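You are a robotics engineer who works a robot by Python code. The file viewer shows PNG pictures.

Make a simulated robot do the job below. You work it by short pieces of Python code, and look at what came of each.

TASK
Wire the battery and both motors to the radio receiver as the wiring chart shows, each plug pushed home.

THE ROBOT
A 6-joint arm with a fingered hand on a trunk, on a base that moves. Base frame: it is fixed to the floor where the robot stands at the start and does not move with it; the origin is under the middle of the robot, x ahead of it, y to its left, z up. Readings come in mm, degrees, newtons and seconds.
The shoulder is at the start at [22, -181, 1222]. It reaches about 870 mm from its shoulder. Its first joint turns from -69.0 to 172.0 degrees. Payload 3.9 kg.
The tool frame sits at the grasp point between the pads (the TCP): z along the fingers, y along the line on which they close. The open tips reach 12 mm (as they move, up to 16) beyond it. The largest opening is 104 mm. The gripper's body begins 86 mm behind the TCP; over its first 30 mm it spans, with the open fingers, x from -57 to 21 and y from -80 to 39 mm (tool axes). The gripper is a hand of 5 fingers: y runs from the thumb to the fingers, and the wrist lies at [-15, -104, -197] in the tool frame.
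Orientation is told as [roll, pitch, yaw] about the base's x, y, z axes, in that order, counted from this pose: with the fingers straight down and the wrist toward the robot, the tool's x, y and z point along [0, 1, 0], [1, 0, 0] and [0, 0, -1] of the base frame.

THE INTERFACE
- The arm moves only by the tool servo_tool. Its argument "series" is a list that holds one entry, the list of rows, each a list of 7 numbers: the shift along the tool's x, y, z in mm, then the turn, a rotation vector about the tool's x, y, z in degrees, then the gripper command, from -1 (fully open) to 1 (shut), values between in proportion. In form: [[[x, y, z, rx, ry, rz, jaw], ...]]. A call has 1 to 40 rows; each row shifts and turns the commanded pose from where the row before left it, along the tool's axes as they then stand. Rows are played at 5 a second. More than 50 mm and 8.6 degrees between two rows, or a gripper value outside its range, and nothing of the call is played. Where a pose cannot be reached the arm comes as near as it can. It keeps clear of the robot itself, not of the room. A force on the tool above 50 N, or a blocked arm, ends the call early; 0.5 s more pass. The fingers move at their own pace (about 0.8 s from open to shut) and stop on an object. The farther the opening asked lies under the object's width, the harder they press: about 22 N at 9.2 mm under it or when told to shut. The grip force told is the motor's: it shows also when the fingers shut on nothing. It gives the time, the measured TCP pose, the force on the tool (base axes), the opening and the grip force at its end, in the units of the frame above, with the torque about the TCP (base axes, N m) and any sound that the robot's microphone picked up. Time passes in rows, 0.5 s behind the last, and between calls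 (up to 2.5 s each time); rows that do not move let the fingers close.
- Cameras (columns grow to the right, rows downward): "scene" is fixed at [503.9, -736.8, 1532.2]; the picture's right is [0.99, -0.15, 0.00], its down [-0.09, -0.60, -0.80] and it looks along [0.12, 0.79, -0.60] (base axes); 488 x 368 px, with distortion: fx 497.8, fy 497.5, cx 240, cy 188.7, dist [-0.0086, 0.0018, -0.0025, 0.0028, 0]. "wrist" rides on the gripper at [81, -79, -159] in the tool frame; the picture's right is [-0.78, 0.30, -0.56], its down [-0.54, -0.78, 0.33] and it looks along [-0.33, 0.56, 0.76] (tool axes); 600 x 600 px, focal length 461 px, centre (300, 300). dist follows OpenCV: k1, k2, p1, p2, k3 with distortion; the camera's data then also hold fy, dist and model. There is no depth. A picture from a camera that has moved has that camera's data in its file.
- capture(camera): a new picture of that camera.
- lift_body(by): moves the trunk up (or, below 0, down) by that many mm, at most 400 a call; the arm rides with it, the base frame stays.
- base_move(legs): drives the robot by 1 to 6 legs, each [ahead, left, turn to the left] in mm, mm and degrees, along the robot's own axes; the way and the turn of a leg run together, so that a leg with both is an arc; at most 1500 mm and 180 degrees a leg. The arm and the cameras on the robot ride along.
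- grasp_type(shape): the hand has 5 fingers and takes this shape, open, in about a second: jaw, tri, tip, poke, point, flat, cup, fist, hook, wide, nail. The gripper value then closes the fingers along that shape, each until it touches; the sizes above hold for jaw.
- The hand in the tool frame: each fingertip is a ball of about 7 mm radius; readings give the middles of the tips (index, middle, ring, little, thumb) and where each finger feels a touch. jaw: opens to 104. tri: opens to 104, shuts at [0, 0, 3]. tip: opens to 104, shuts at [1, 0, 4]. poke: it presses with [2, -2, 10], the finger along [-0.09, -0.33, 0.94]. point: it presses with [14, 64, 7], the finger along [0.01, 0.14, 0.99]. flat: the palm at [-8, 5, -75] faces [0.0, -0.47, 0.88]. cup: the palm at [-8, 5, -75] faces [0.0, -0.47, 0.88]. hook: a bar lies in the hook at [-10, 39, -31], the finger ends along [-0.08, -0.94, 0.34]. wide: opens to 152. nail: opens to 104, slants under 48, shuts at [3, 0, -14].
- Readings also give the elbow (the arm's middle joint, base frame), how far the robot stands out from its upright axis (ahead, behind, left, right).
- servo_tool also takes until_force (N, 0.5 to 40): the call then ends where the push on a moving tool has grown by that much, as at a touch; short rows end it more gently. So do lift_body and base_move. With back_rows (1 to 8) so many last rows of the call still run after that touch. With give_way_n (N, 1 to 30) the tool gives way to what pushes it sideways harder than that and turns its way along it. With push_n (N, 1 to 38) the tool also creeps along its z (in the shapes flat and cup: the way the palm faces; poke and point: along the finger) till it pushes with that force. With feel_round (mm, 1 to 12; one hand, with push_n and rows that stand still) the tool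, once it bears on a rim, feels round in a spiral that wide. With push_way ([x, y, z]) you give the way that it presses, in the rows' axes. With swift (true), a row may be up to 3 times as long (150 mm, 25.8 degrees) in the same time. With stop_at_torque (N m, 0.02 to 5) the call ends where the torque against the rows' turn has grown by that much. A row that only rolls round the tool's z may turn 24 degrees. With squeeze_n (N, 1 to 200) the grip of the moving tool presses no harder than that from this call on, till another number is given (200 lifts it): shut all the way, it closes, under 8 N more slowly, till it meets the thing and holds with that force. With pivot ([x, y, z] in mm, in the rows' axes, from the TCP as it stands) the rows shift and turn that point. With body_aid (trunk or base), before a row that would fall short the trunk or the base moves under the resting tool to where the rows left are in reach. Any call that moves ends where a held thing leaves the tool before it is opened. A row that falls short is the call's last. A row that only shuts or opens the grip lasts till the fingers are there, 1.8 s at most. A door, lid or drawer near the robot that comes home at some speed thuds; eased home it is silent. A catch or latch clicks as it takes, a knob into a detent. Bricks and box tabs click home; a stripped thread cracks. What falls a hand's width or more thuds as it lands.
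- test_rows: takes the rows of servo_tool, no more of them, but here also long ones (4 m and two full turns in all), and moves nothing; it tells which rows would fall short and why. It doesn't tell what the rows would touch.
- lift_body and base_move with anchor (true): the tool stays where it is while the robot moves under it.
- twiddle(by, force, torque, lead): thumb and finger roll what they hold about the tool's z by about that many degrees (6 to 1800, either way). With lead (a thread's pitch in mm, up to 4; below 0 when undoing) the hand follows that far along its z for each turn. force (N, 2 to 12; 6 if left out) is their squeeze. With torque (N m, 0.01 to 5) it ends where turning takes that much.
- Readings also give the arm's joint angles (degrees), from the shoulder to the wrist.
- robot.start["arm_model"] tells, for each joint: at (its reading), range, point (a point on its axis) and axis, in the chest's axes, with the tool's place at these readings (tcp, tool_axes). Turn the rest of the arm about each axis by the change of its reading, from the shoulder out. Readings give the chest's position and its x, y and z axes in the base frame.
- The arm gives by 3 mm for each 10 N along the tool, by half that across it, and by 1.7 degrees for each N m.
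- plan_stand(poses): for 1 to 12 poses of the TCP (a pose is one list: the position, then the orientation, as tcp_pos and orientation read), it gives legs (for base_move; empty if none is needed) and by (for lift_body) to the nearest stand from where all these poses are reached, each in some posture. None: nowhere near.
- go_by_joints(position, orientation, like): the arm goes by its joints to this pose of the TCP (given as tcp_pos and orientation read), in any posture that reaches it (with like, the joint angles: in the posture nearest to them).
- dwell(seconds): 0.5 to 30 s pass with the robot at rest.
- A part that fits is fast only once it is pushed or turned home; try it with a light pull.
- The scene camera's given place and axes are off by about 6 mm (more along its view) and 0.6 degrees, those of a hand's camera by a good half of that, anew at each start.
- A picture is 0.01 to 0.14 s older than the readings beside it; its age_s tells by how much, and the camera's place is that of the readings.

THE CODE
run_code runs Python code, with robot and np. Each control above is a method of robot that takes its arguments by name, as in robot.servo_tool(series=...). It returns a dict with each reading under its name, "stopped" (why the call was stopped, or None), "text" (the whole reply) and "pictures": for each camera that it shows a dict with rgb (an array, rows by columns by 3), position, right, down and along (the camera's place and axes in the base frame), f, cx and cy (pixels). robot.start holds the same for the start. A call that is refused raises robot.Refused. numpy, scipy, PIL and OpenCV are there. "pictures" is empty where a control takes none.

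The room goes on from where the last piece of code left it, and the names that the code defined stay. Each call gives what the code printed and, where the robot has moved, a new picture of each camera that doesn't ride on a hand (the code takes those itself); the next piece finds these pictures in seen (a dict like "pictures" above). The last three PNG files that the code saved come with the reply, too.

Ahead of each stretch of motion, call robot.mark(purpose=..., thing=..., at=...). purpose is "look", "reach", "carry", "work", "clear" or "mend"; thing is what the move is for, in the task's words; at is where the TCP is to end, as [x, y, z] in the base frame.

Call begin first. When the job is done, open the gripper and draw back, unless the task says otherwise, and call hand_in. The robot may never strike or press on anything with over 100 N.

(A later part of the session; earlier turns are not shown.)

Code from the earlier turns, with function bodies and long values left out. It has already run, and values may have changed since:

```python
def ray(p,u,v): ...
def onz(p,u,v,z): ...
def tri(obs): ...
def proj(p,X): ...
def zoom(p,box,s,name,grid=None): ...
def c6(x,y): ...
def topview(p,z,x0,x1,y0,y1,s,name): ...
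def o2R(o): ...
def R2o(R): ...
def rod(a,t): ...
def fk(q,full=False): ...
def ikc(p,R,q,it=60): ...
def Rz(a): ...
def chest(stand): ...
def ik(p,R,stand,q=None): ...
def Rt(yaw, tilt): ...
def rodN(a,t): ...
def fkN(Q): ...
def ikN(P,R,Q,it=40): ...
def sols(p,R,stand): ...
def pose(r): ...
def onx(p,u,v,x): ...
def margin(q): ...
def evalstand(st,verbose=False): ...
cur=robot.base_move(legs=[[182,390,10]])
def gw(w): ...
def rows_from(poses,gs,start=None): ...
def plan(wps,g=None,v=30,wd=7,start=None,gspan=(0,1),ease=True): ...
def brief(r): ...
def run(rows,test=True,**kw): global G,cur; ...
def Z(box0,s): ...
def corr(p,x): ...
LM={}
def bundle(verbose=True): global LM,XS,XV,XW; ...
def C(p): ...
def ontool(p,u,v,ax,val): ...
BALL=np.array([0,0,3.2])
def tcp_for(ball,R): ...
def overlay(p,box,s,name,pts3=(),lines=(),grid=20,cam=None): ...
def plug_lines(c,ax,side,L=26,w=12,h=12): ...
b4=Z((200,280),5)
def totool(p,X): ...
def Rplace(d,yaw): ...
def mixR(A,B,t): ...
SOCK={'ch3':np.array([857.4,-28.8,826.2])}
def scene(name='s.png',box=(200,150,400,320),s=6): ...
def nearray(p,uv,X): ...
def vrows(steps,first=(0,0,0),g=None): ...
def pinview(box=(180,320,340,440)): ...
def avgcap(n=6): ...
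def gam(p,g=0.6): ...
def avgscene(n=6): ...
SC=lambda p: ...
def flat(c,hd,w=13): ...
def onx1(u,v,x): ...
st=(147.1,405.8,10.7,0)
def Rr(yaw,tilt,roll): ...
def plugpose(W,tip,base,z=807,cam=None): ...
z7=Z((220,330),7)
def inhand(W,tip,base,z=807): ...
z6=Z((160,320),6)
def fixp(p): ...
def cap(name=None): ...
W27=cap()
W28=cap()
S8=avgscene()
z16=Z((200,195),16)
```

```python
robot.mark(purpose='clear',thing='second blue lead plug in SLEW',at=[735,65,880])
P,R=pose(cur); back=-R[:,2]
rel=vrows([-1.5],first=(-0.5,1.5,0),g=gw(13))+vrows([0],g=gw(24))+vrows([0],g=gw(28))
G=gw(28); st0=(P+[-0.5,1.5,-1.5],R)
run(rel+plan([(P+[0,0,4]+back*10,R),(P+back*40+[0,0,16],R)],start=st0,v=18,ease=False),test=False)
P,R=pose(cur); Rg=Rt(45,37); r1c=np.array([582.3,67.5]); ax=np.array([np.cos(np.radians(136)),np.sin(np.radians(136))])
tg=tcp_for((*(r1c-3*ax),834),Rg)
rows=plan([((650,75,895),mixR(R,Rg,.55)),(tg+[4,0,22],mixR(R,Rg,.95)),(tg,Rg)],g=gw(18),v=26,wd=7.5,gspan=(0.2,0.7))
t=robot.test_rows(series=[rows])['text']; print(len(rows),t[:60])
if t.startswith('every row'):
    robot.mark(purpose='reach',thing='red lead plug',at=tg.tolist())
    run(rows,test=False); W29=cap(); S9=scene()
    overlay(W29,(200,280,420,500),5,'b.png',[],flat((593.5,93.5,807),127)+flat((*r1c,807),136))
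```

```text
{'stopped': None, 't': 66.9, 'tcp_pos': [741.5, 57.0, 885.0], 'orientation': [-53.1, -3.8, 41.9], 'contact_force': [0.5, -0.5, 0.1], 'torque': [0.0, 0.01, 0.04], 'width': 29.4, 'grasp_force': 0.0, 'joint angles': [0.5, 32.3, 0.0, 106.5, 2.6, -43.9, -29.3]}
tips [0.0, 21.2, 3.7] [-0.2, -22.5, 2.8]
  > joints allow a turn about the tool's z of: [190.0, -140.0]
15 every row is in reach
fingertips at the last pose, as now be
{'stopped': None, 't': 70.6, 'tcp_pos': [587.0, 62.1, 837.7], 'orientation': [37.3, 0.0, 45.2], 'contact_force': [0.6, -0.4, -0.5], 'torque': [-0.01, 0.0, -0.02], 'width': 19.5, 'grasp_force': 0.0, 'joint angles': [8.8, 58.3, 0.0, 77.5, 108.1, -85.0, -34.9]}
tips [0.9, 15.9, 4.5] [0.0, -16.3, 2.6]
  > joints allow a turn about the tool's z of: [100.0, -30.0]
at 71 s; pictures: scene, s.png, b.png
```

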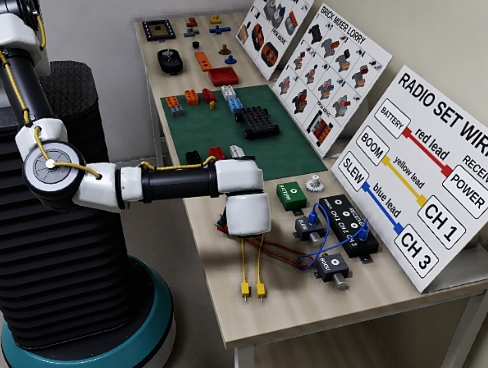

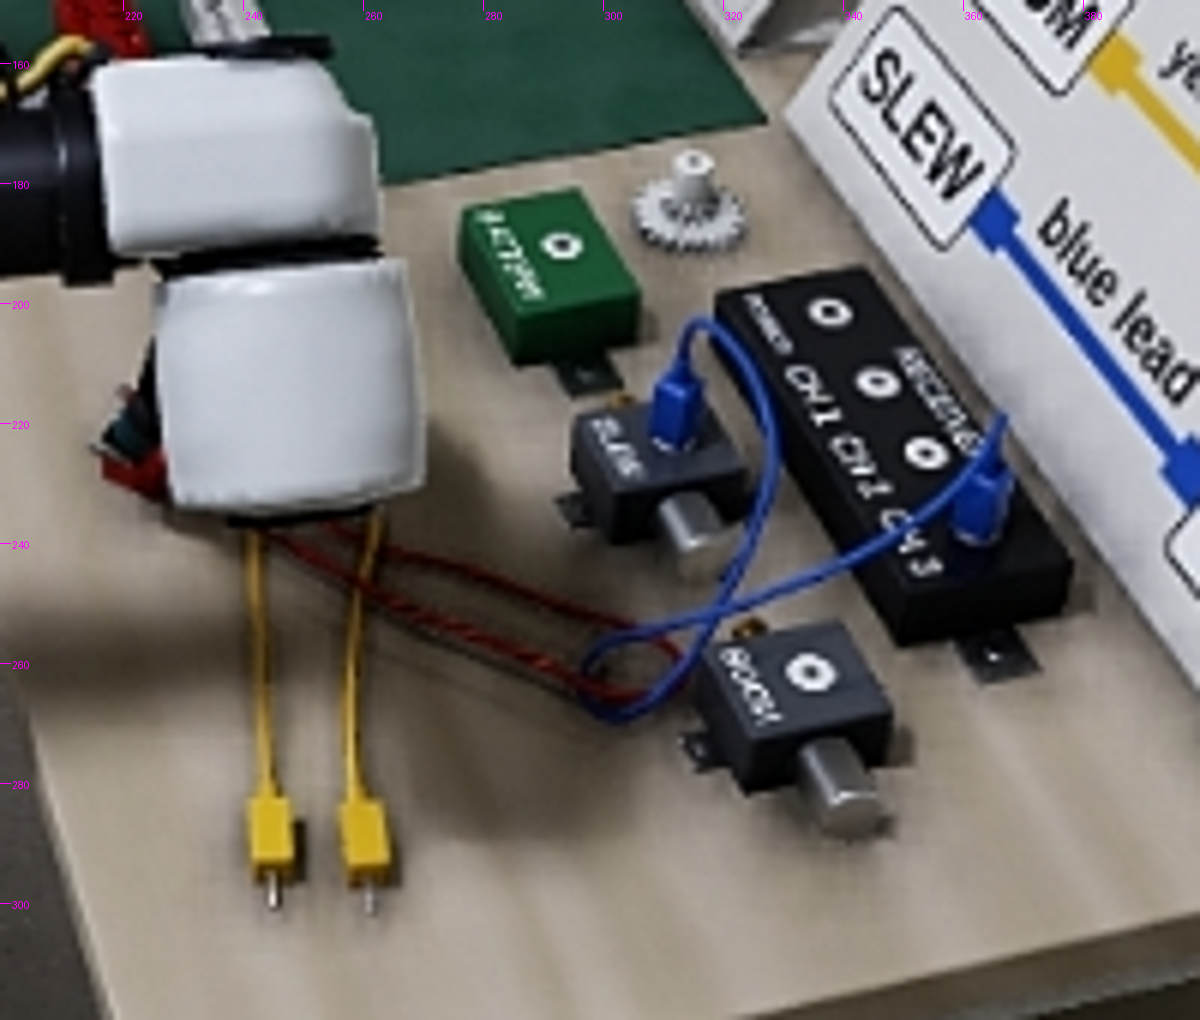

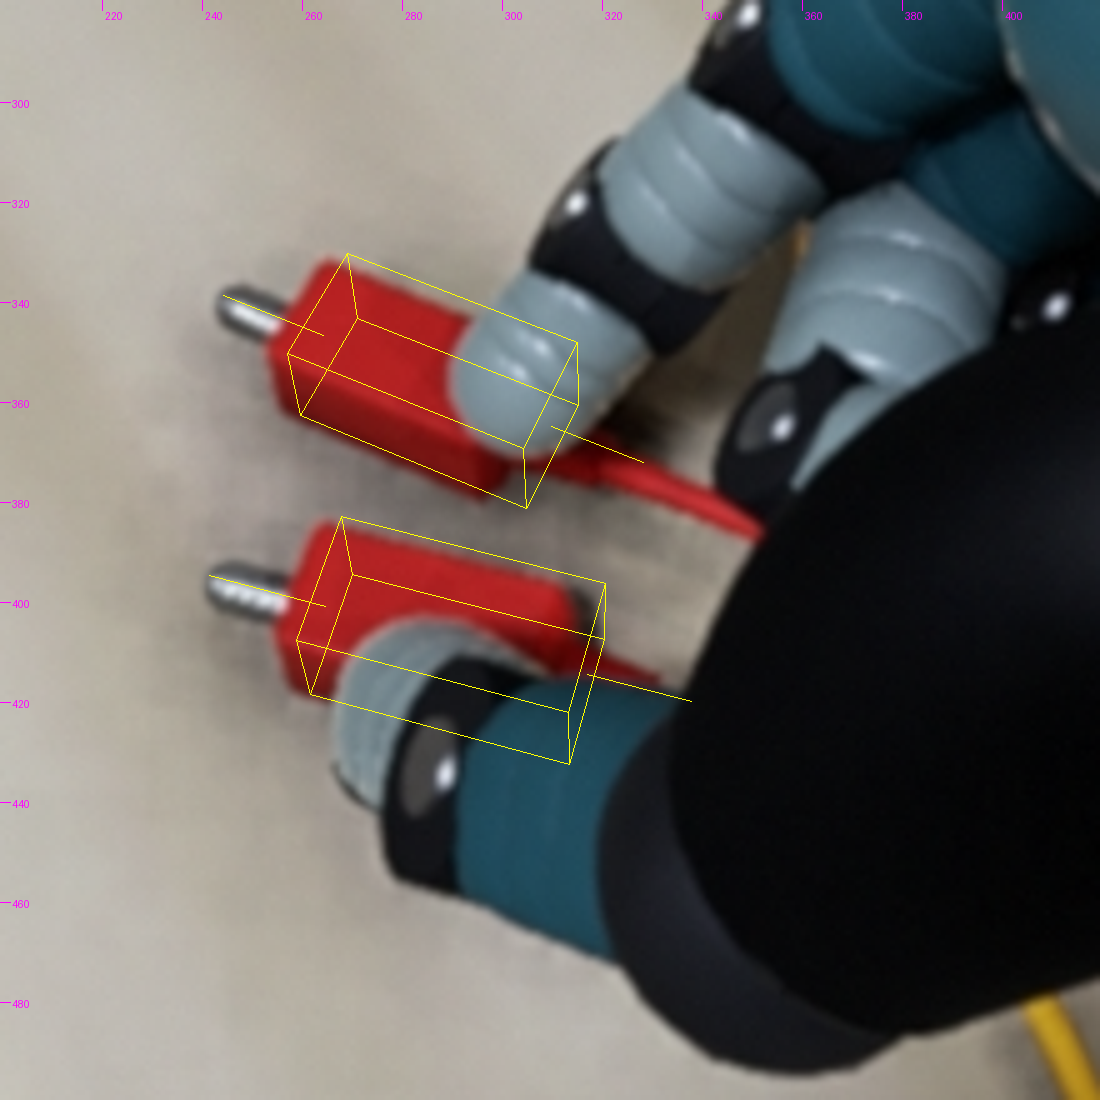

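```python
c1,h1=plugpose(W29,b4(207,585),b4(290,603)); c2,h2_=plugpose(W29,b4(217,302),b4(285,329))
e1=onz(C(W29),*b4(325,519),813.5);e2=onz(C(W29),*b4(565,583),813.5);print('r1 far top edge',e1,e2,np.linalg.norm(e1-e2),np.degrees(np.arctan2(*(e1-e2)[[1,0]])))
e3=onz(C(W29),*b4(283,407),800.5);e4=onz(C(W29),*b4(485,500),800.5);print('r2 near bottom edge',e3,e4,np.linalg.norm(e3-e4),np.degrees(np.arctan2(*(e3-e4)[[1,0]])))
ax=np.array([np.cos(np.radians(136)),np.sin(np.radians(136)),0]); nrm=np.array([ax[1],-ax[0],0])
c1=(e1+e2)/2-6.5*nrm; c1[2]=807; print('c1',c1,'r2 rear corner rel',(e4-c1)@ax,(e4-c1)@nrm)
B=W29['tcp']+W29['R']@BALL; print('ball rel',(B-c1)@ax,(B-c1)@nrm,B[2])
```

```text
tip [563.75  84.08 807.  ] base [570.05  78.5  807.  ] hd 138.5 centre [579.78  69.88 807.  ]
tip [577.53 113.   807.  ] base [582.44 106.53 807.  ] hd 127.2 centre [590.29  96.17 807.  ]
r1 far top edge [575.98  81.73 813.5 ] [592.9   64.96 813.5 ] 23.817834912580356 135.2497365259521
r2 near bottom edge [579.28 101.85 800.5 ] [592.89  82.09 800.5 ] 23.991141818131254 124.56662516249978
c1 [579.92  68.67 807.  ] r2 rear corner rel -0.010004912125130452 18.661908465235477
ball rel -7.879910876144472 -0.4428806537141008 834.3073580155212
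at 71 s; pictures: none, as the robot has not moved
```

```python
def descend(dxy,dz,uf=3):
    # dz: expected drop to table touch
    steps=[];rem=dz-5
    while rem>0.1: s=min(6,rem); steps.append(-s); rem-=s
    steps+=[-1.5]*6
    return run(vrows(steps,first=(dxy[0],dxy[1],0)),test=False,until_force=uf)
descend(3.3*ax-0.2*nrm,B[2]-810)
W30=cap(); print('ball',W30['tcp']+W30['R']@BALL); zoom(W30,(200,280,420,500),5,'b.png',20)
```

```text
{'stopped': "stopped in row 10: the force on the tool changed by as much as was asked; the commanded pose now lies on the row's line, as far along as the tool got", 't': 73.4, 'tcp_pos': [584.6, 64.5, 812.5], 'orientation': [37.3, 0.0, 45.2], 'contact_force': [0.4, -1.0, 1.6], 'torque': [-0.01, 0.01, 0.03], 'width': 18.0, 'grasp_force': 0.0, 'joint angles': [9.5, 55.0, 0.0, 74.8, 104.8, -85.4, -37.2]}
tips [0.9, 15.9, 4.5] [0.0, -16.3, 2.6]
  > touch: [-, -, -, -, [-6.6, -19.3, 12.0]]
  > joints allow a turn about the tool's z of: [100.0, -30.0]
  > stopped in row 10: the force on the tool changed by as much as was asked; the commanded pose now lies on the row's line, as far along as the tool got
ball [582.45  66.85 809.78]
at 73 s; pictures: scene, b.png
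```

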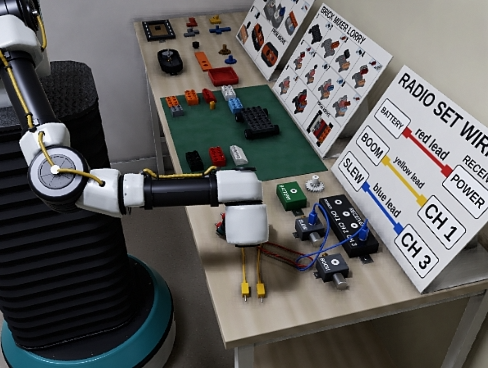

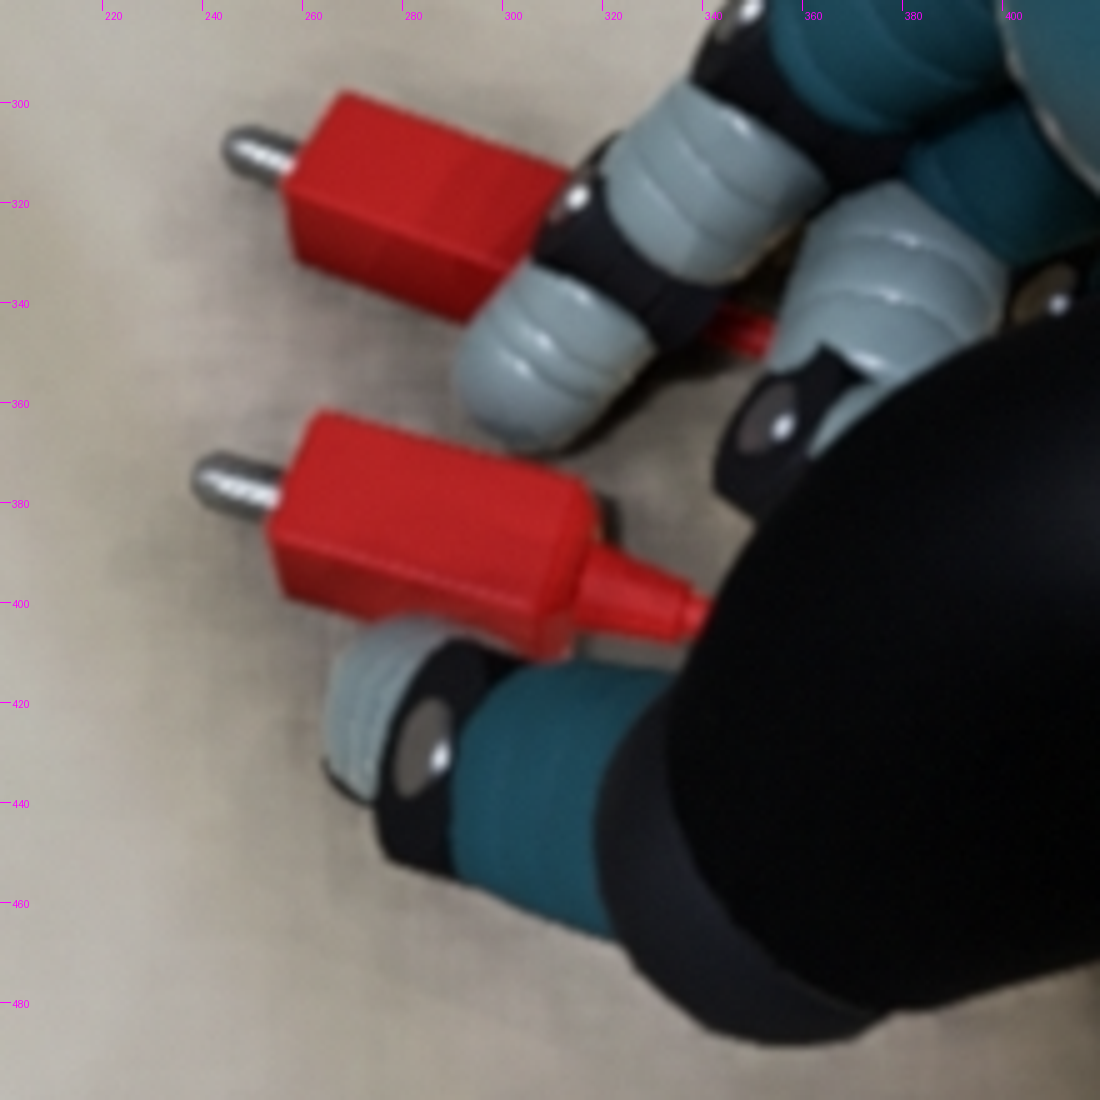

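```python
robot.mark(purpose='work',thing='red lead plug',at=cur['tcp_pos'])
P,R=pose(cur)
d=R.T@(1.2*ax+[0,0,-0.3])
run([[*d,0,0,0,gw(13)],[0,0,0,0,0,0,gw(8)],[0,0,0,0,0,0,1],[0,0,0,0,0,0,1]],test=False)
W31=cap(); zoom(W31,(220,330,380,450),7,'b.png',10)
```

```text
{'stopped': None, 't': 74.8, 'tcp_pos': [583.4, 65.7, 811.9], 'orientation': [37.3, 0.0, 45.2], 'contact_force': [0.4, 0.0, 0.4], 'torque': [0.01, 0.0, -0.02], 'width': 11.3, 'grasp_force': 21.8, 'joint angles': [9.1, 55.1, 0.0, 75.1, 105.0, -85.1, -37.2]}
tips [0.9, 12.0, 3.1] [-0.4, -8.2, 2.0]
  > mean force: [-0.08, 0.03, 0.22]
  > touch: [[1.7, 8.0, 3.5], -, -, -, [-0.3, -4.7, 2.2]]
  > joints allow a turn about the tool's z of: [100.0, -30.0]
at 75 s; pictures: scene, b.png
```

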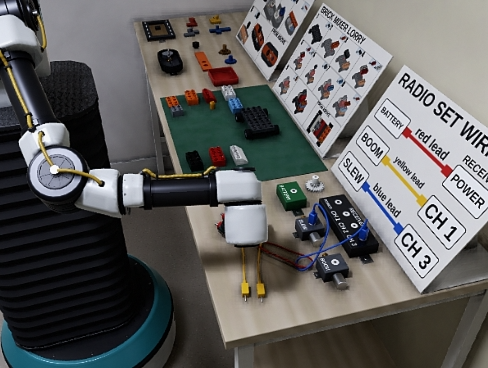

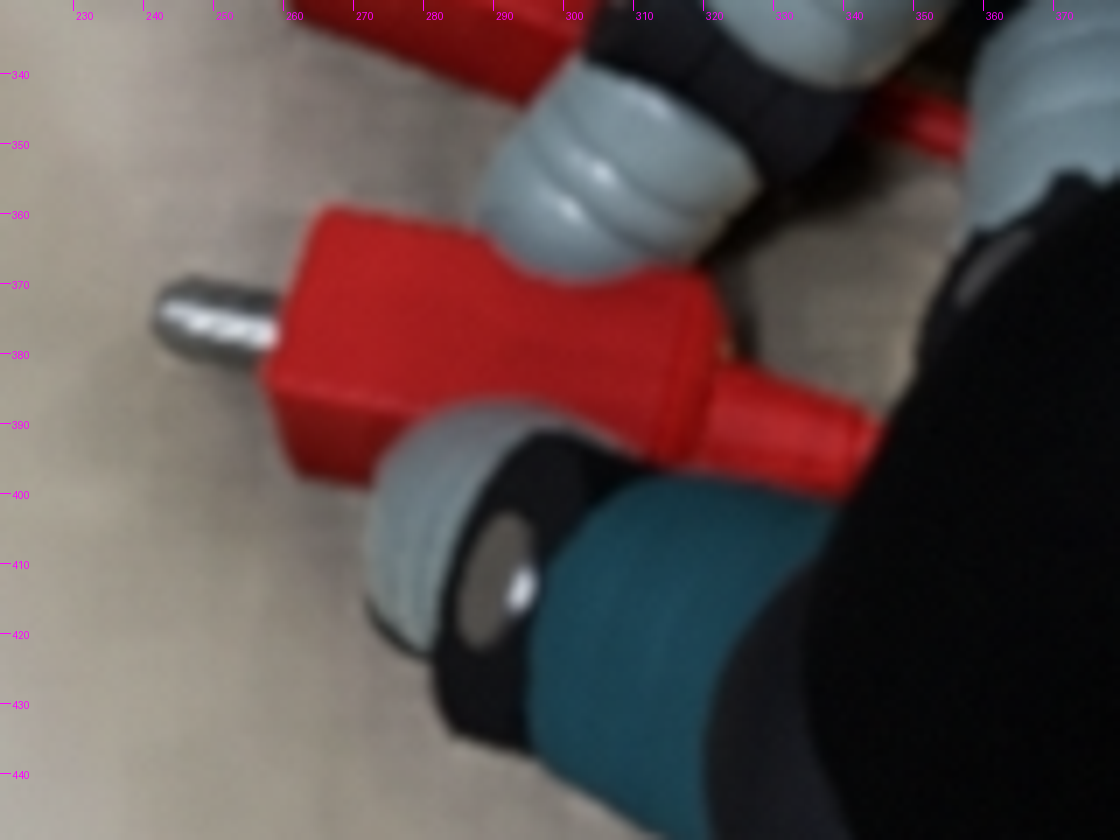

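```python
def inhand2(W,tip,edges,drop=5.3):
    z=W['tcp'][2]-drop; a=totool(W,onz(C(W),*tip,z))
    ds=[totool(W,onz(C(W),*f,z+6.5))-totool(W,onz(C(W),*b,z+6.5)) for f,b in edges]; d=np.sum(ds,0)
    return a,d/np.linalg.norm(d)
PIN,DIR=inhand2(W31,z7(153,314),[(z7(325,203),z7(705,268)),(z7(265,372),z7(420,398))]); print(PIN,DIR,W31['tcp'])
SOCK['power']=LM['power'].copy()
Rp=Rplace(DIR,28); tp=SOCK['power']+[0,0,24]-Rp@PIN; print(tp,R2o(Rp),sols(tp,Rp,st))
robot.mark(purpose='carry',thing='red lead plug to POWER',at=tp.tolist())
P,R=pose(cur)
rows=plan([(P+[0,0,16],R),(P+[14,0,52],mixR(R,Rp,.12)),((680,78,900),mixR(R,Rp,.45)),((790,96,908),mixR(R,Rp,.85)),(tp,Rp)],v=22,wd=6.5)
t=robot.test_rows(series=[rows])['text']; print(len(rows),t[:60])
if t.startswith('every row'):
    run(rows,test=False); W32=cap('a.png'); S10=scene()
    overlay(W32,(160,320,360,440),6,'b.png',[SOCK['power'],W32['tcp']+W32['R']@PIN],[(SOCK['power'],SOCK['power']+[0,0,24])],grid=10)
```

```text
[19.51  0.21 21.5 ] [ 0.79 -0.09  0.6 ] [584.24  65.42 810.99]
[839.08  94.87 879.18] [-52.74  -5.28  28.  ] [[25, 13, 78, -21, -44, -25]]
18 every row is in reach
fingertips at the last pose, as now be
{'stopped': None, 't': 79.1, 'tcp_pos': [838.7, 95.9, 880.1], 'orientation': [-53.1, -5.4, 27.9], 'contact_force': [-1.1, -0.8, 0.6], 'torque': [0.0, -0.01, 0.01], 'width': 11.1, 'grasp_force': 21.9, 'joint angles': [24.8, 12.5, 0.0, 79.3, -22.0, -43.9, -24.5]}
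tips [1.4, 12.0, 3.0] [2.7, -8.7, 1.8]
  > touch: [[2.6, 7.7, 3.0], -, -, -, [1.8, -4.7, 2.0]]
  > joints allow a turn about the tool's z of: [110.0, -110.0]
at 80 s; pictures: scene, a.png, s.png, b.png
```

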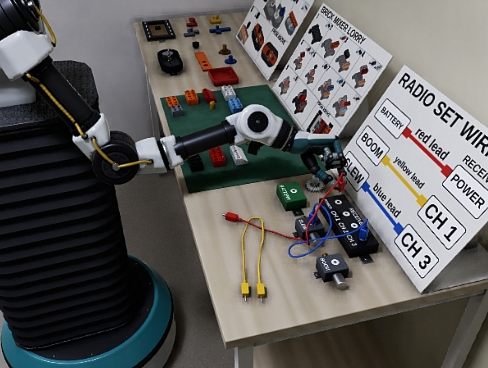

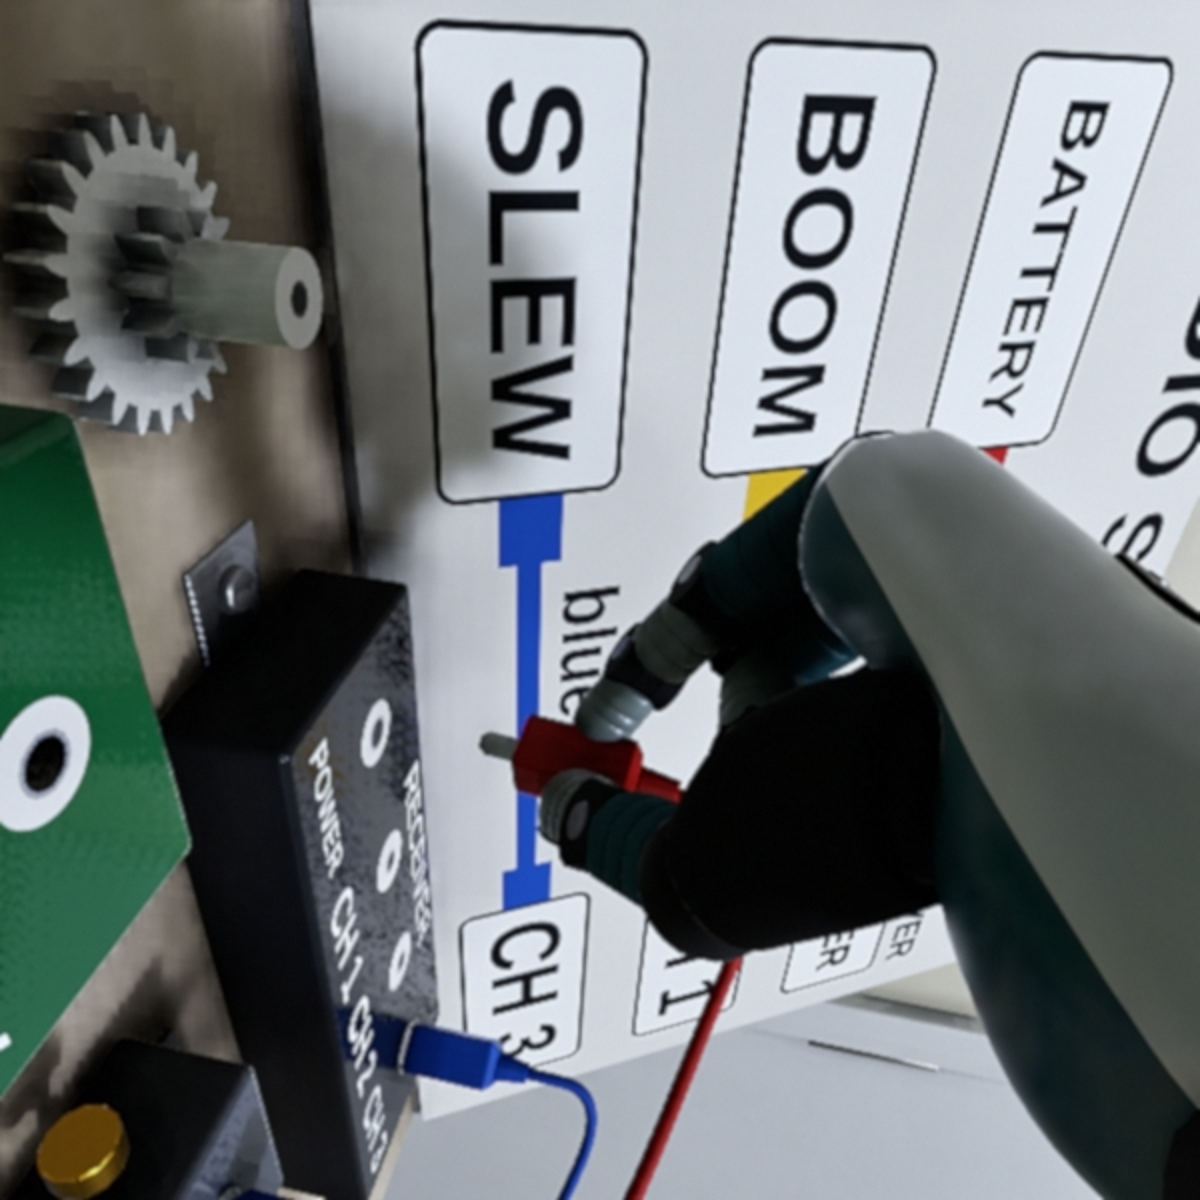

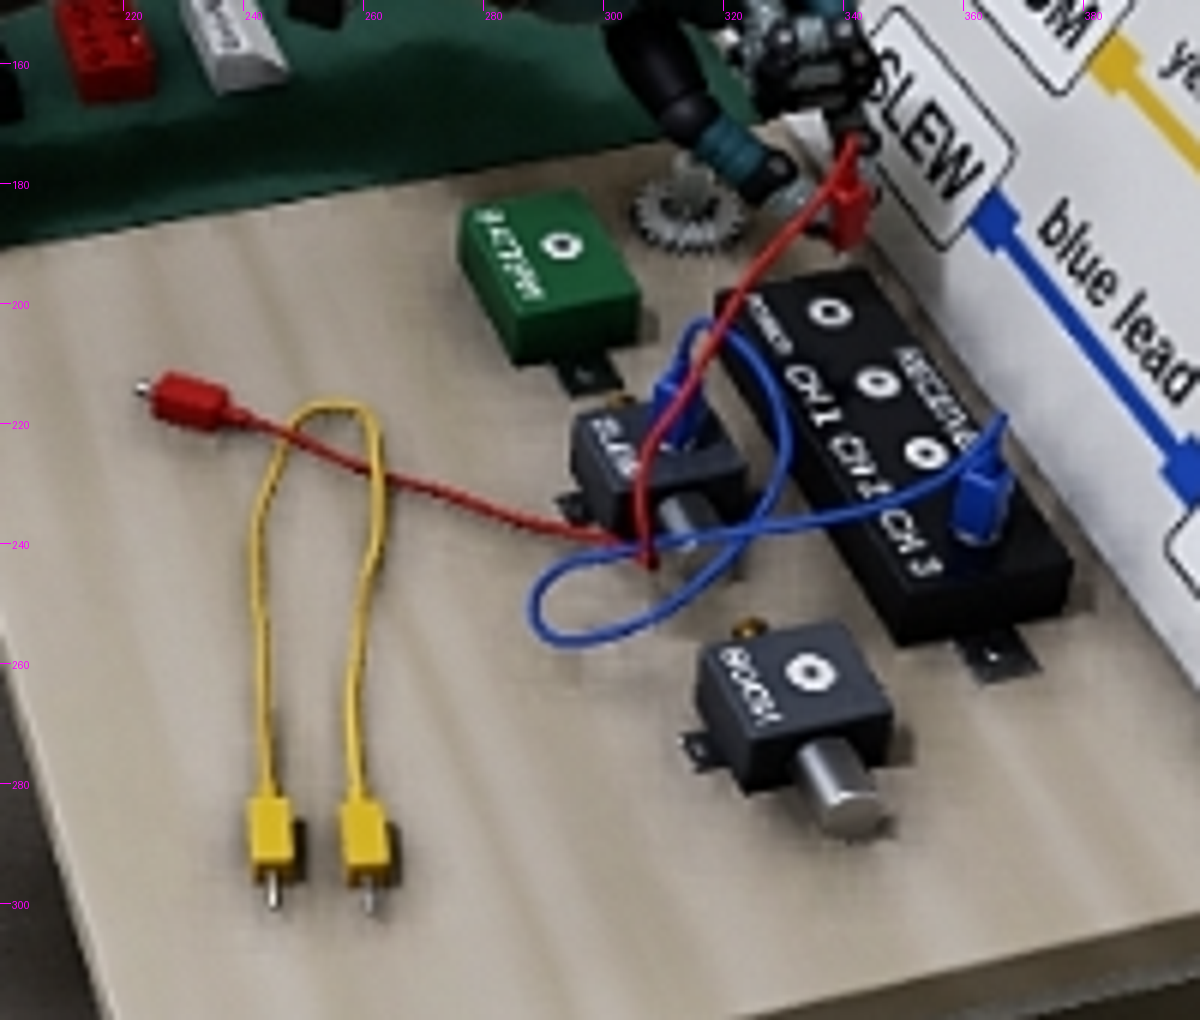

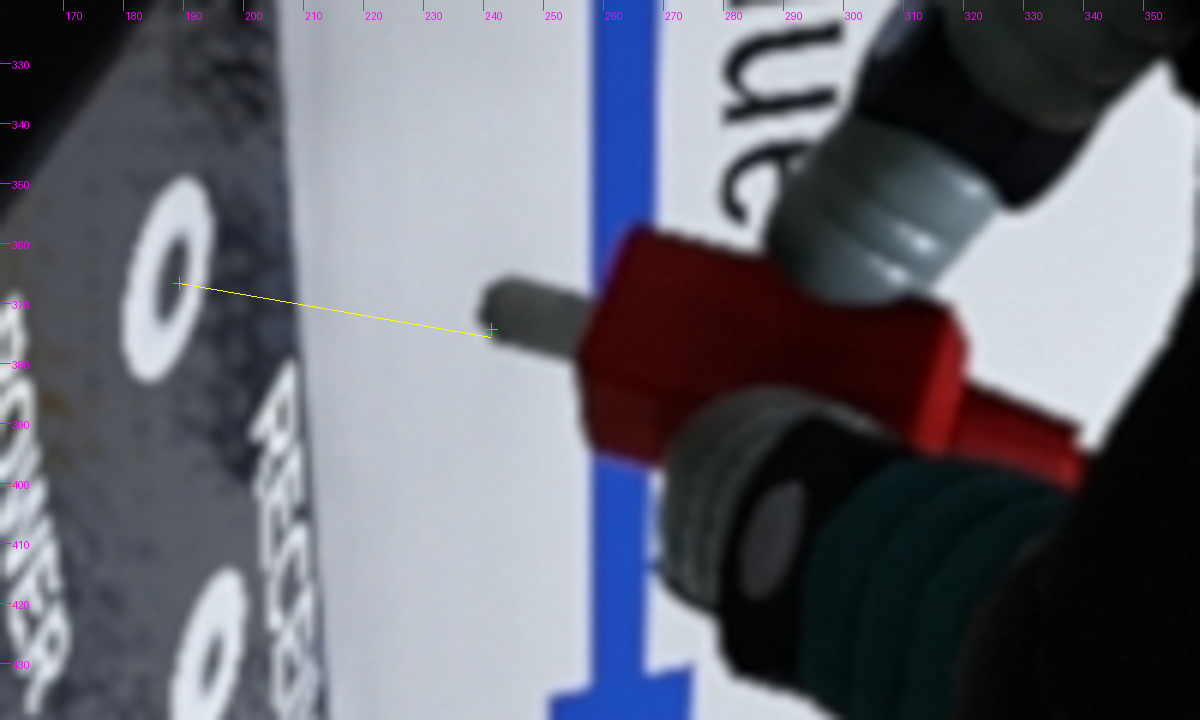

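```python
def neardir(p,uv1,uv2,d):
    n=np.cross(ray(C(p),*uv1)[1],ray(C(p),*uv2)[1]); n=p['R'].T@n/np.linalg.norm(n); d=np.array(d)-n*(n@d); return d/np.linalg.norm(d)
def nearworld(p,uv,X):
    o,d=ray(C(p),*uv); return o+d*((np.array(X)-o)@d)
PIN=nearray(W32,z6(478,308),PIN+[0,1.3,0]); DIR=neardir(W32,z6(478,308),z6(1085,457),DIR+[0,0.06,0]); print(PIN,DIR)
sk=nearworld(W32,z6(168,280),SOCK['power']); print(sk)
def goto_pin(W,sk,h,Rn,v=10):
    tp=sk+[0,0,h]-Rn@PIN
    return run(plan([(tp,Rn)],v=v,start=(W['tcp'],W['R'])),test=False)
Rp=Rplace(DIR,28)
goto_pin(W32,sk,3.5,Rp); W33=avgcap(3)
overlay(gam(W33),(205,345,305,415),12,'b.png',[sk,W33['tcp']+W33['R']@PIN],[(sk,sk+[0,0,16])],grid=5)
print('pin',W33['tcp']+W33['R']@PIN-sk)
```

```text
[20.89  1.38 22.05] [ 0.8  -0.02  0.6 ]
[843.91  91.78 825.98]
{'stopped': None, 't': 80.9, 'tcp_pos': [838.7, 95.5, 861.1], 'orientation': [-52.8, -1.2, 27.9], 'contact_force': [0.2, 0.1, -0.1], 'torque': [0.01, 0.06, -0.01], 'width': 11.1, 'grasp_force': 22.0, 'joint angles': [26.2, 11.6, 0.0, 75.5, -22.6, -44.9, -26.8]}
tips [1.4, 12.0, 3.0] [1.5, -10.0, 1.6]
  > touch: [[1.7, 7.6, 3.3], -, -, -, [2.4, -4.1, 1.7]]
  > joints allow a turn about the tool's z of: [100.0, -100.0]
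pin [-1.6   0.55  3.39]
at 81 s; pictures: scene, b.png
```

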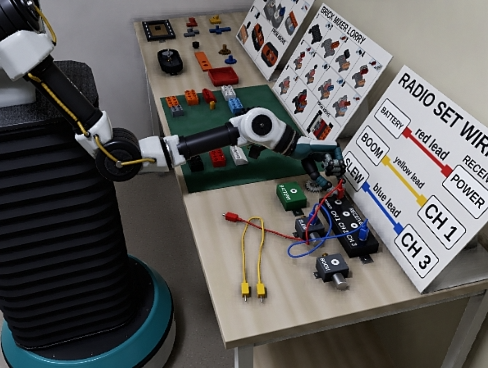

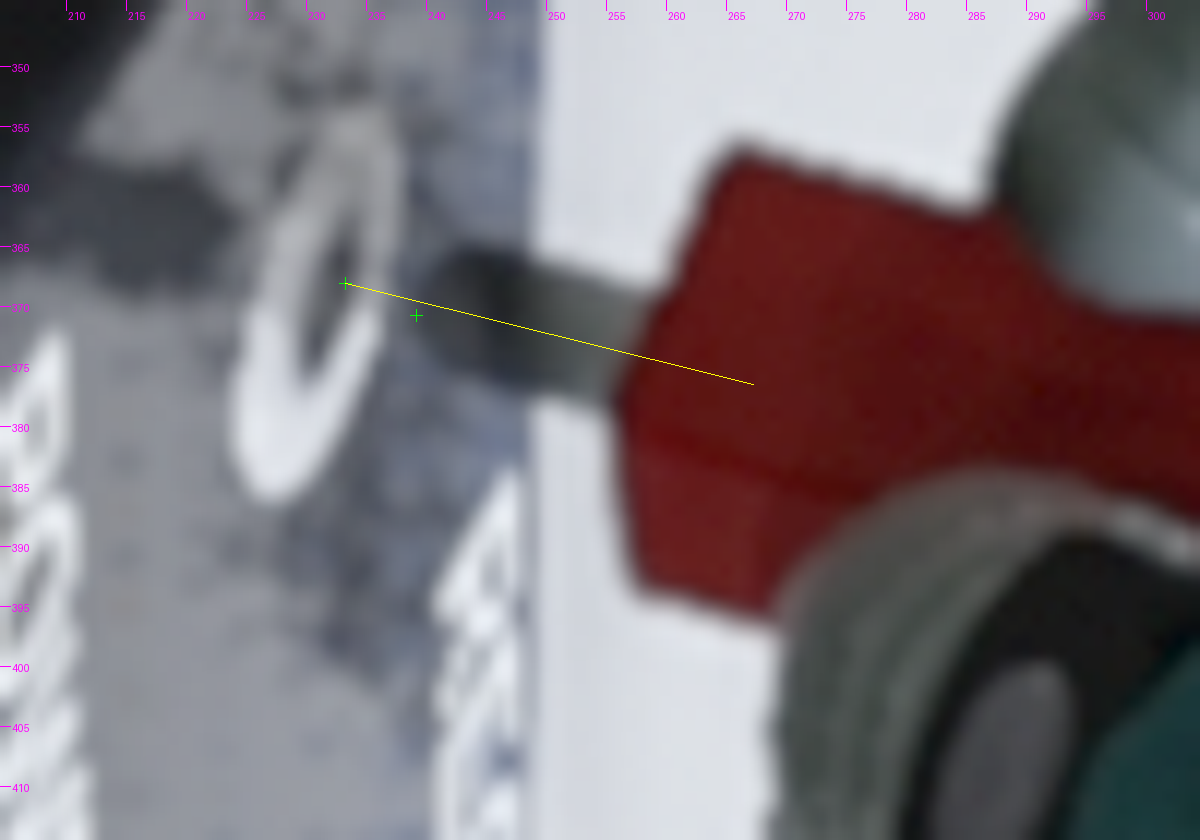

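```python
robot.mark(purpose='work',thing='red lead plug into POWER',at=(pose(cur)[0]+[0,0,-13]).tolist())
dn=np.r_[C(W33)['down'][:2],0]; dn/=np.linalg.norm(dn)
run(vrows([-1,-1,-1,-1.5,-1.5,-1.5,-1.5,-1.5],first=0.8*dn),test=False,until_force=6.5)
W34=cap(); zoom(gam(W34),(205,345,345,435),9,'b.png',10)
```

```text
{'stopped': None, 't': 83.0, 'tcp_pos': [838.1, 95.5, 854.2], 'orientation': [-53.0, -1.4, 27.9], 'contact_force': [0.9, 0.0, 3.7], 'torque': [0.0, -0.03, 0.01], 'width': 11.1, 'grasp_force': 22.0, 'joint angles': [25.9, 11.6, 0.0, 74.1, -23.4, -43.2, -25.7]}
tips [1.4, 12.0, 3.0] [2.1, -9.0, 2.0]
  > touch: [[1.8, 8.2, 3.2], -, -, -, [0.7, -4.5, 2.4]]
  > joints allow a turn about the tool's z of: [100.0, -90.0]
at 83 s; pictures: scene, b.png
```

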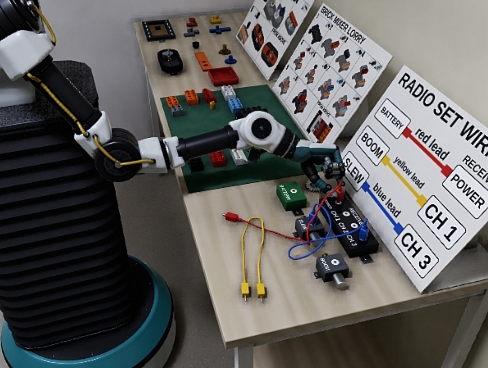

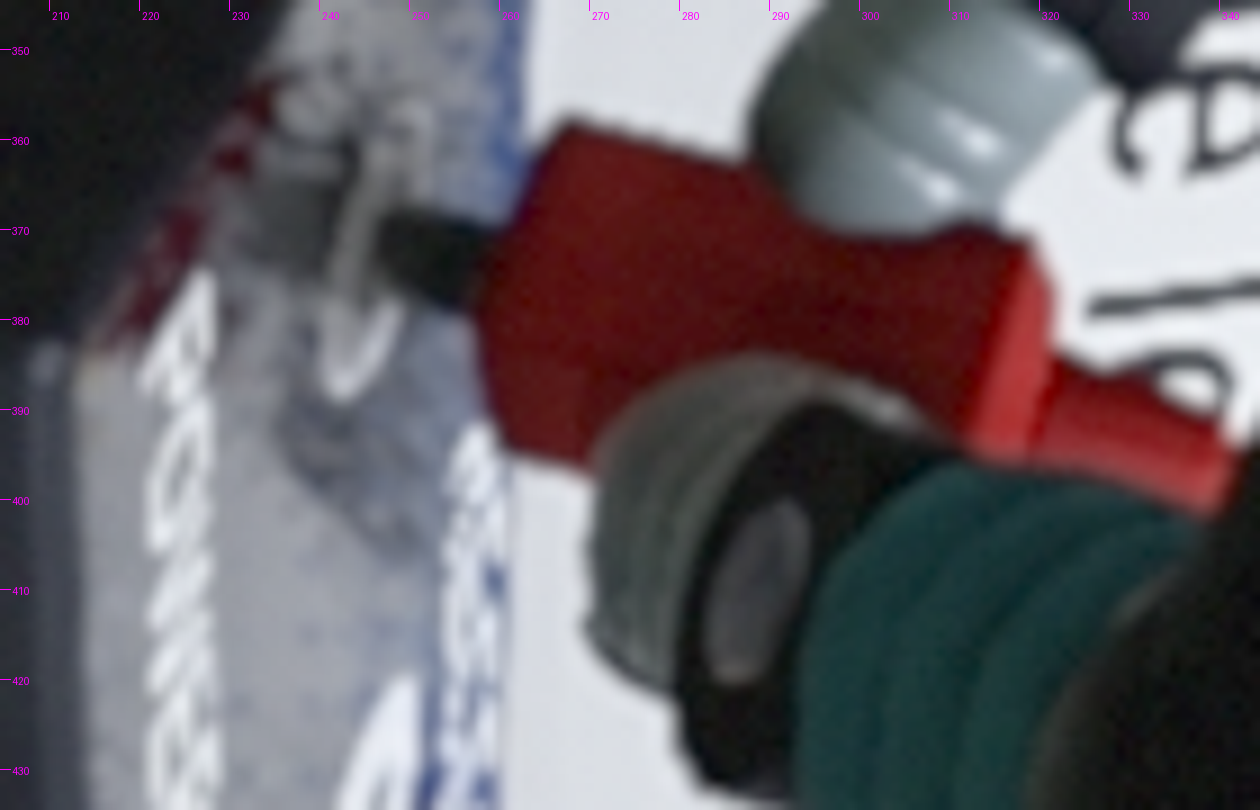

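```python
run(vrows([-2,-2,-2,-2,-1.5,-1.5,-1.5,-1.5]),test=False,until_force=12)
W35=cap(); zoom(gam(W35),(205,345,345,435),9,'b.png',10)
```

```text
{'stopped': None, 't': 84.9, 'tcp_pos': [838.6, 96.5, 844.7], 'orientation': [-53.4, -1.8, 28.1], 'contact_force': [-0.7, 0.8, 12.6], 'torque': [-0.02, -0.09, -0.03], 'width': 11.1, 'grasp_force': 21.6, 'joint angles': [25.8, 11.3, 0.0, 71.9, -25.2, -40.7, -23.9]}
tips [1.1, 12.6, 3.3] [-1.1, -9.7, 2.5]
  > touch: [[1.0, 8.1, 3.3], -, -, -, [-1.0, -4.3, 2.3]]
  > joints allow a turn about the tool's z of: [90.0, -90.0]
  > heard: snap
at 85 s; pictures: scene, b.png
```

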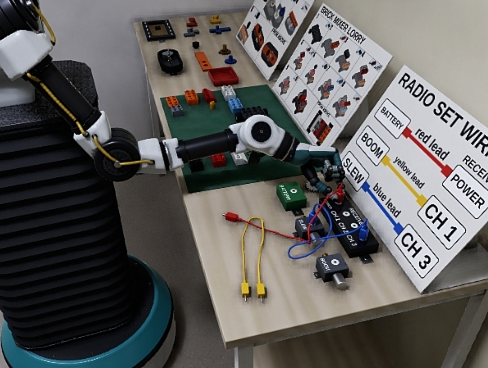

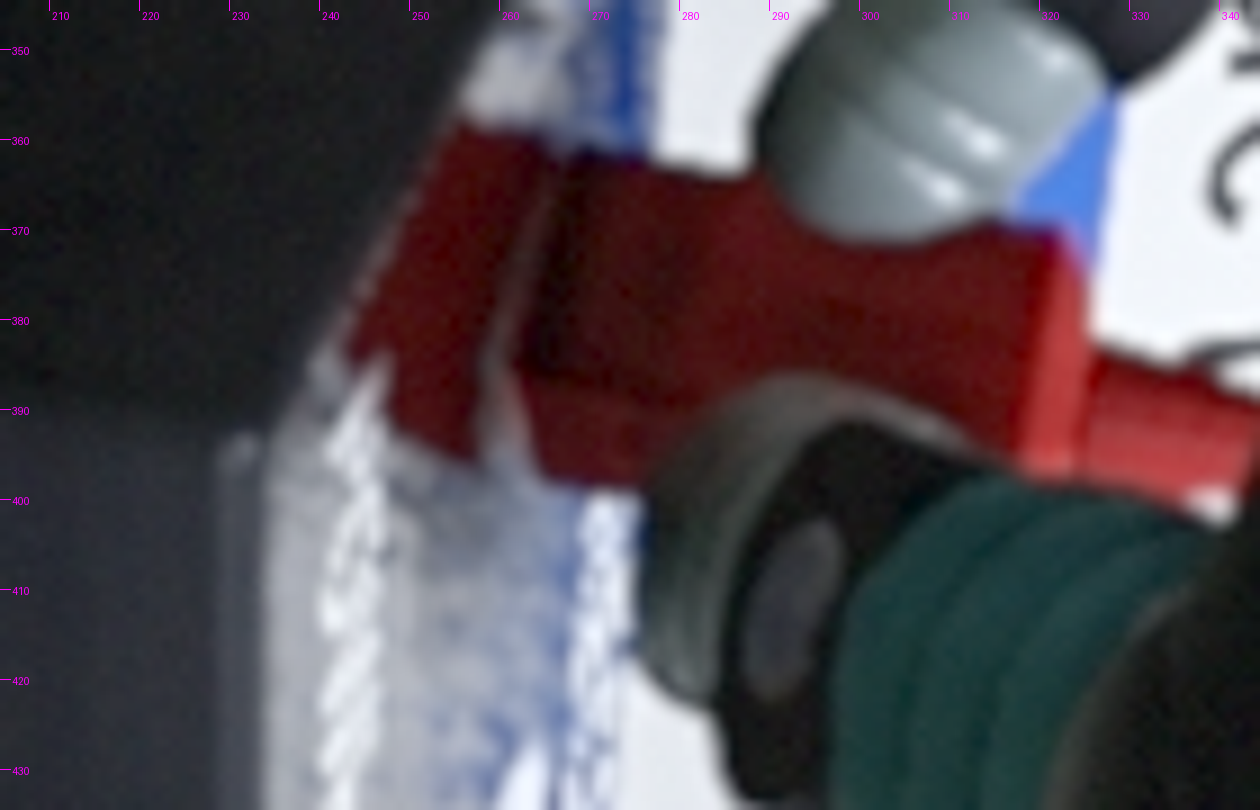

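```python
run(vrows([3,3,2.5,1.5,1,0,0]),test=False)
W36=cap(); zoom(gam(W36),(205,345,345,435),9,'b.png',10)
S11=avgscene(); zoom(S11,(200,195,270,250),16,'s.png',10)
```

```text
{'stopped': None, 't': 87.2, 'tcp_pos': [839.0, 93.6, 848.1], 'orientation': [-52.8, -1.3, 27.9], 'contact_force': [1.3, 0.8, 0.3], 'torque': [-0.02, -0.01, 0.03], 'width': 11.1, 'grasp_force': 22.6, 'joint angles': [25.6, 11.5, 0.0, 73.5, -23.7, -42.6, -25.3]}
tips [2.4, 12.5, 3.0] [2.3, -8.6, 2.6]
  > mean force: [0.47, 0.14, -0.23]
  > touch: [[2.4, 8.2, 3.2], -, -, -, [2.8, -4.7, 1.9]]
  > joints allow a turn about the tool's z of: [100.0, -100.0]
at 87 s; pictures: scene, b.png, s.png
```

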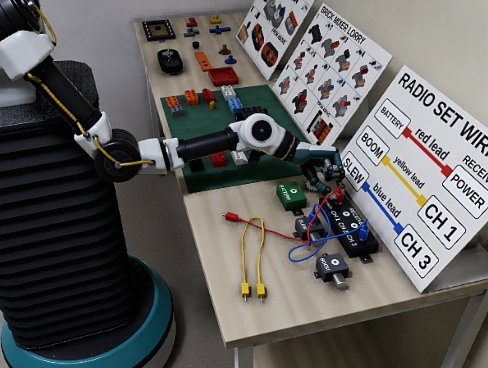

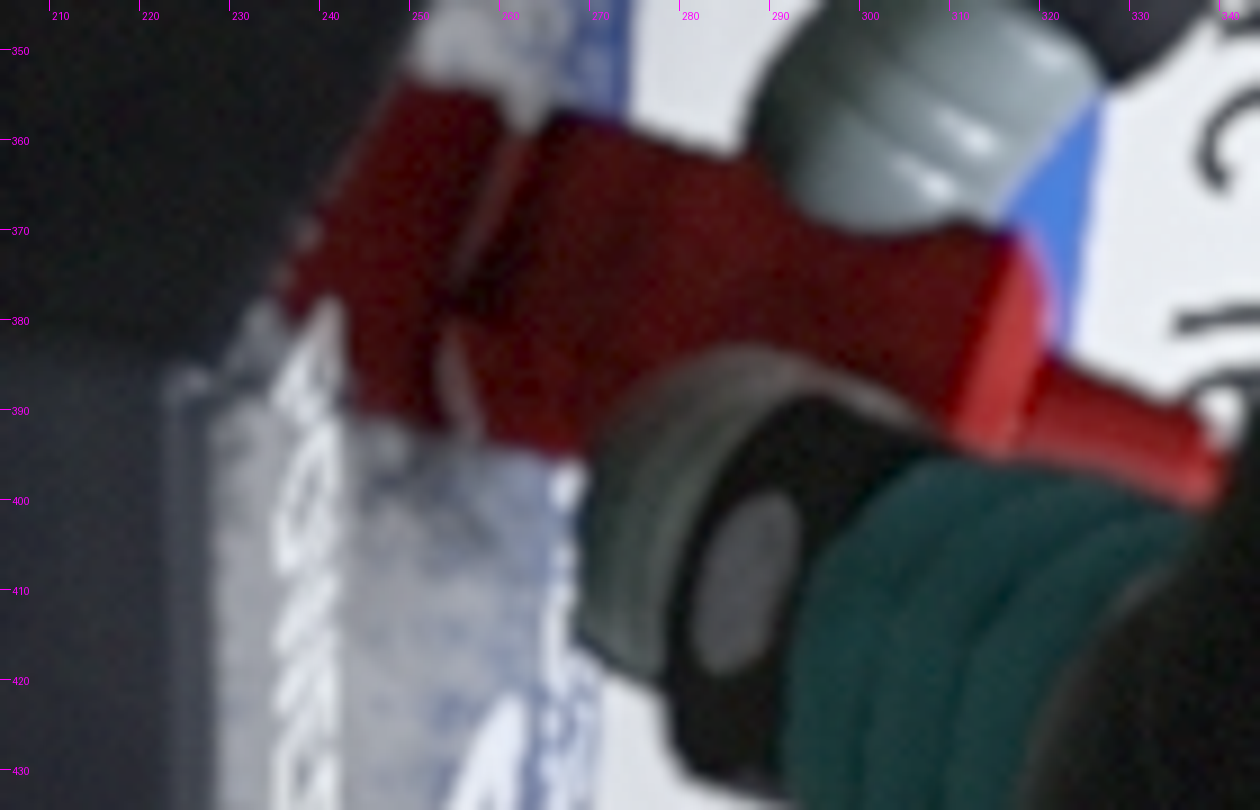

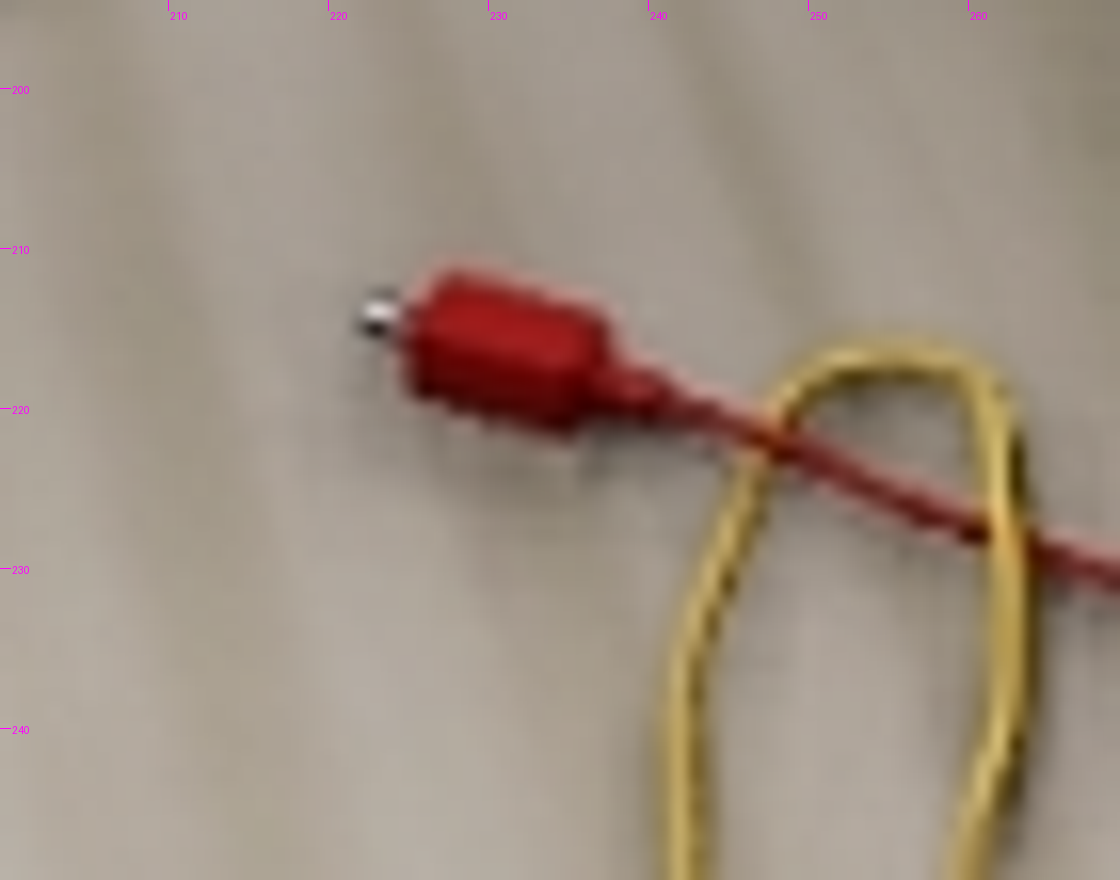

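```python
run(vrows([1.5,1.2,0,0]),test=False)
W36=cap(); zoom(gam(W36),(205,345,345,435),9,'b.png',10)
a=onz(SC(S11),*z16(355,315),807); b=onz(SC(S11),*z16(668,398),807); d=(a-b)/np.linalg.norm(a-b); hd=np.degrees(np.arctan2(d[1],d[0])); c=(a+b)/2+d*0.5; print(a,b,hd,c)
overlay(S11,(200,195,270,250),16,'s.png',[],flat(c,hd),grid=10,cam=SC(S11))
for t in (30,37): print(sols(c+[0,0,5],Rt(hd-90,t),st),sols(c+[0,0,60],Rt(hd-90,t),st))
```

```text
{'stopped': None, 't': 88.1, 'tcp_pos': [838.9, 93.3, 848.5], 'orientation': [-52.8, -1.2, 27.9], 'contact_force': [-0.3, -0.3, -3.7], 'torque': [0.0, 0.03, 0.03], 'width': 11.1, 'grasp_force': 21.8, 'joint angles': [25.7, 11.5, 0.0, 73.8, -23.5, -43.0, -25.6]}
tips [0.6, 11.5, 3.0] [3.5, -10.5, 2.4]
  > mean force: [1.4, 0.47, -3.31]
  > touch: [[1.8, 8.9, 3.8], -, -, -, [3.0, -4.7, 1.9]]
  > joints allow a turn about the tool's z of: [100.0, -90.0]
[584.87 112.7  807.  ] [625.39  88.24 807.  ] 148.89492282605525 [604.7  100.73 807.  ]
[[19, 46, 76, 91, -96, -43], [23, 45, 48, -94, 97, 112]] [[18, 52, 83, 97, -96, -36], [22, 49, 57, -90, 99, 120]]
[[25, 43, 65, 89, -103, -44], [30, 43, 37, -99, 103, 110]] [[24, 49, 75, 97, -103, -36], [28, 46, 48, -93, 106, 119]]
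at 88 s; pictures: scene, b.png, s.png
```

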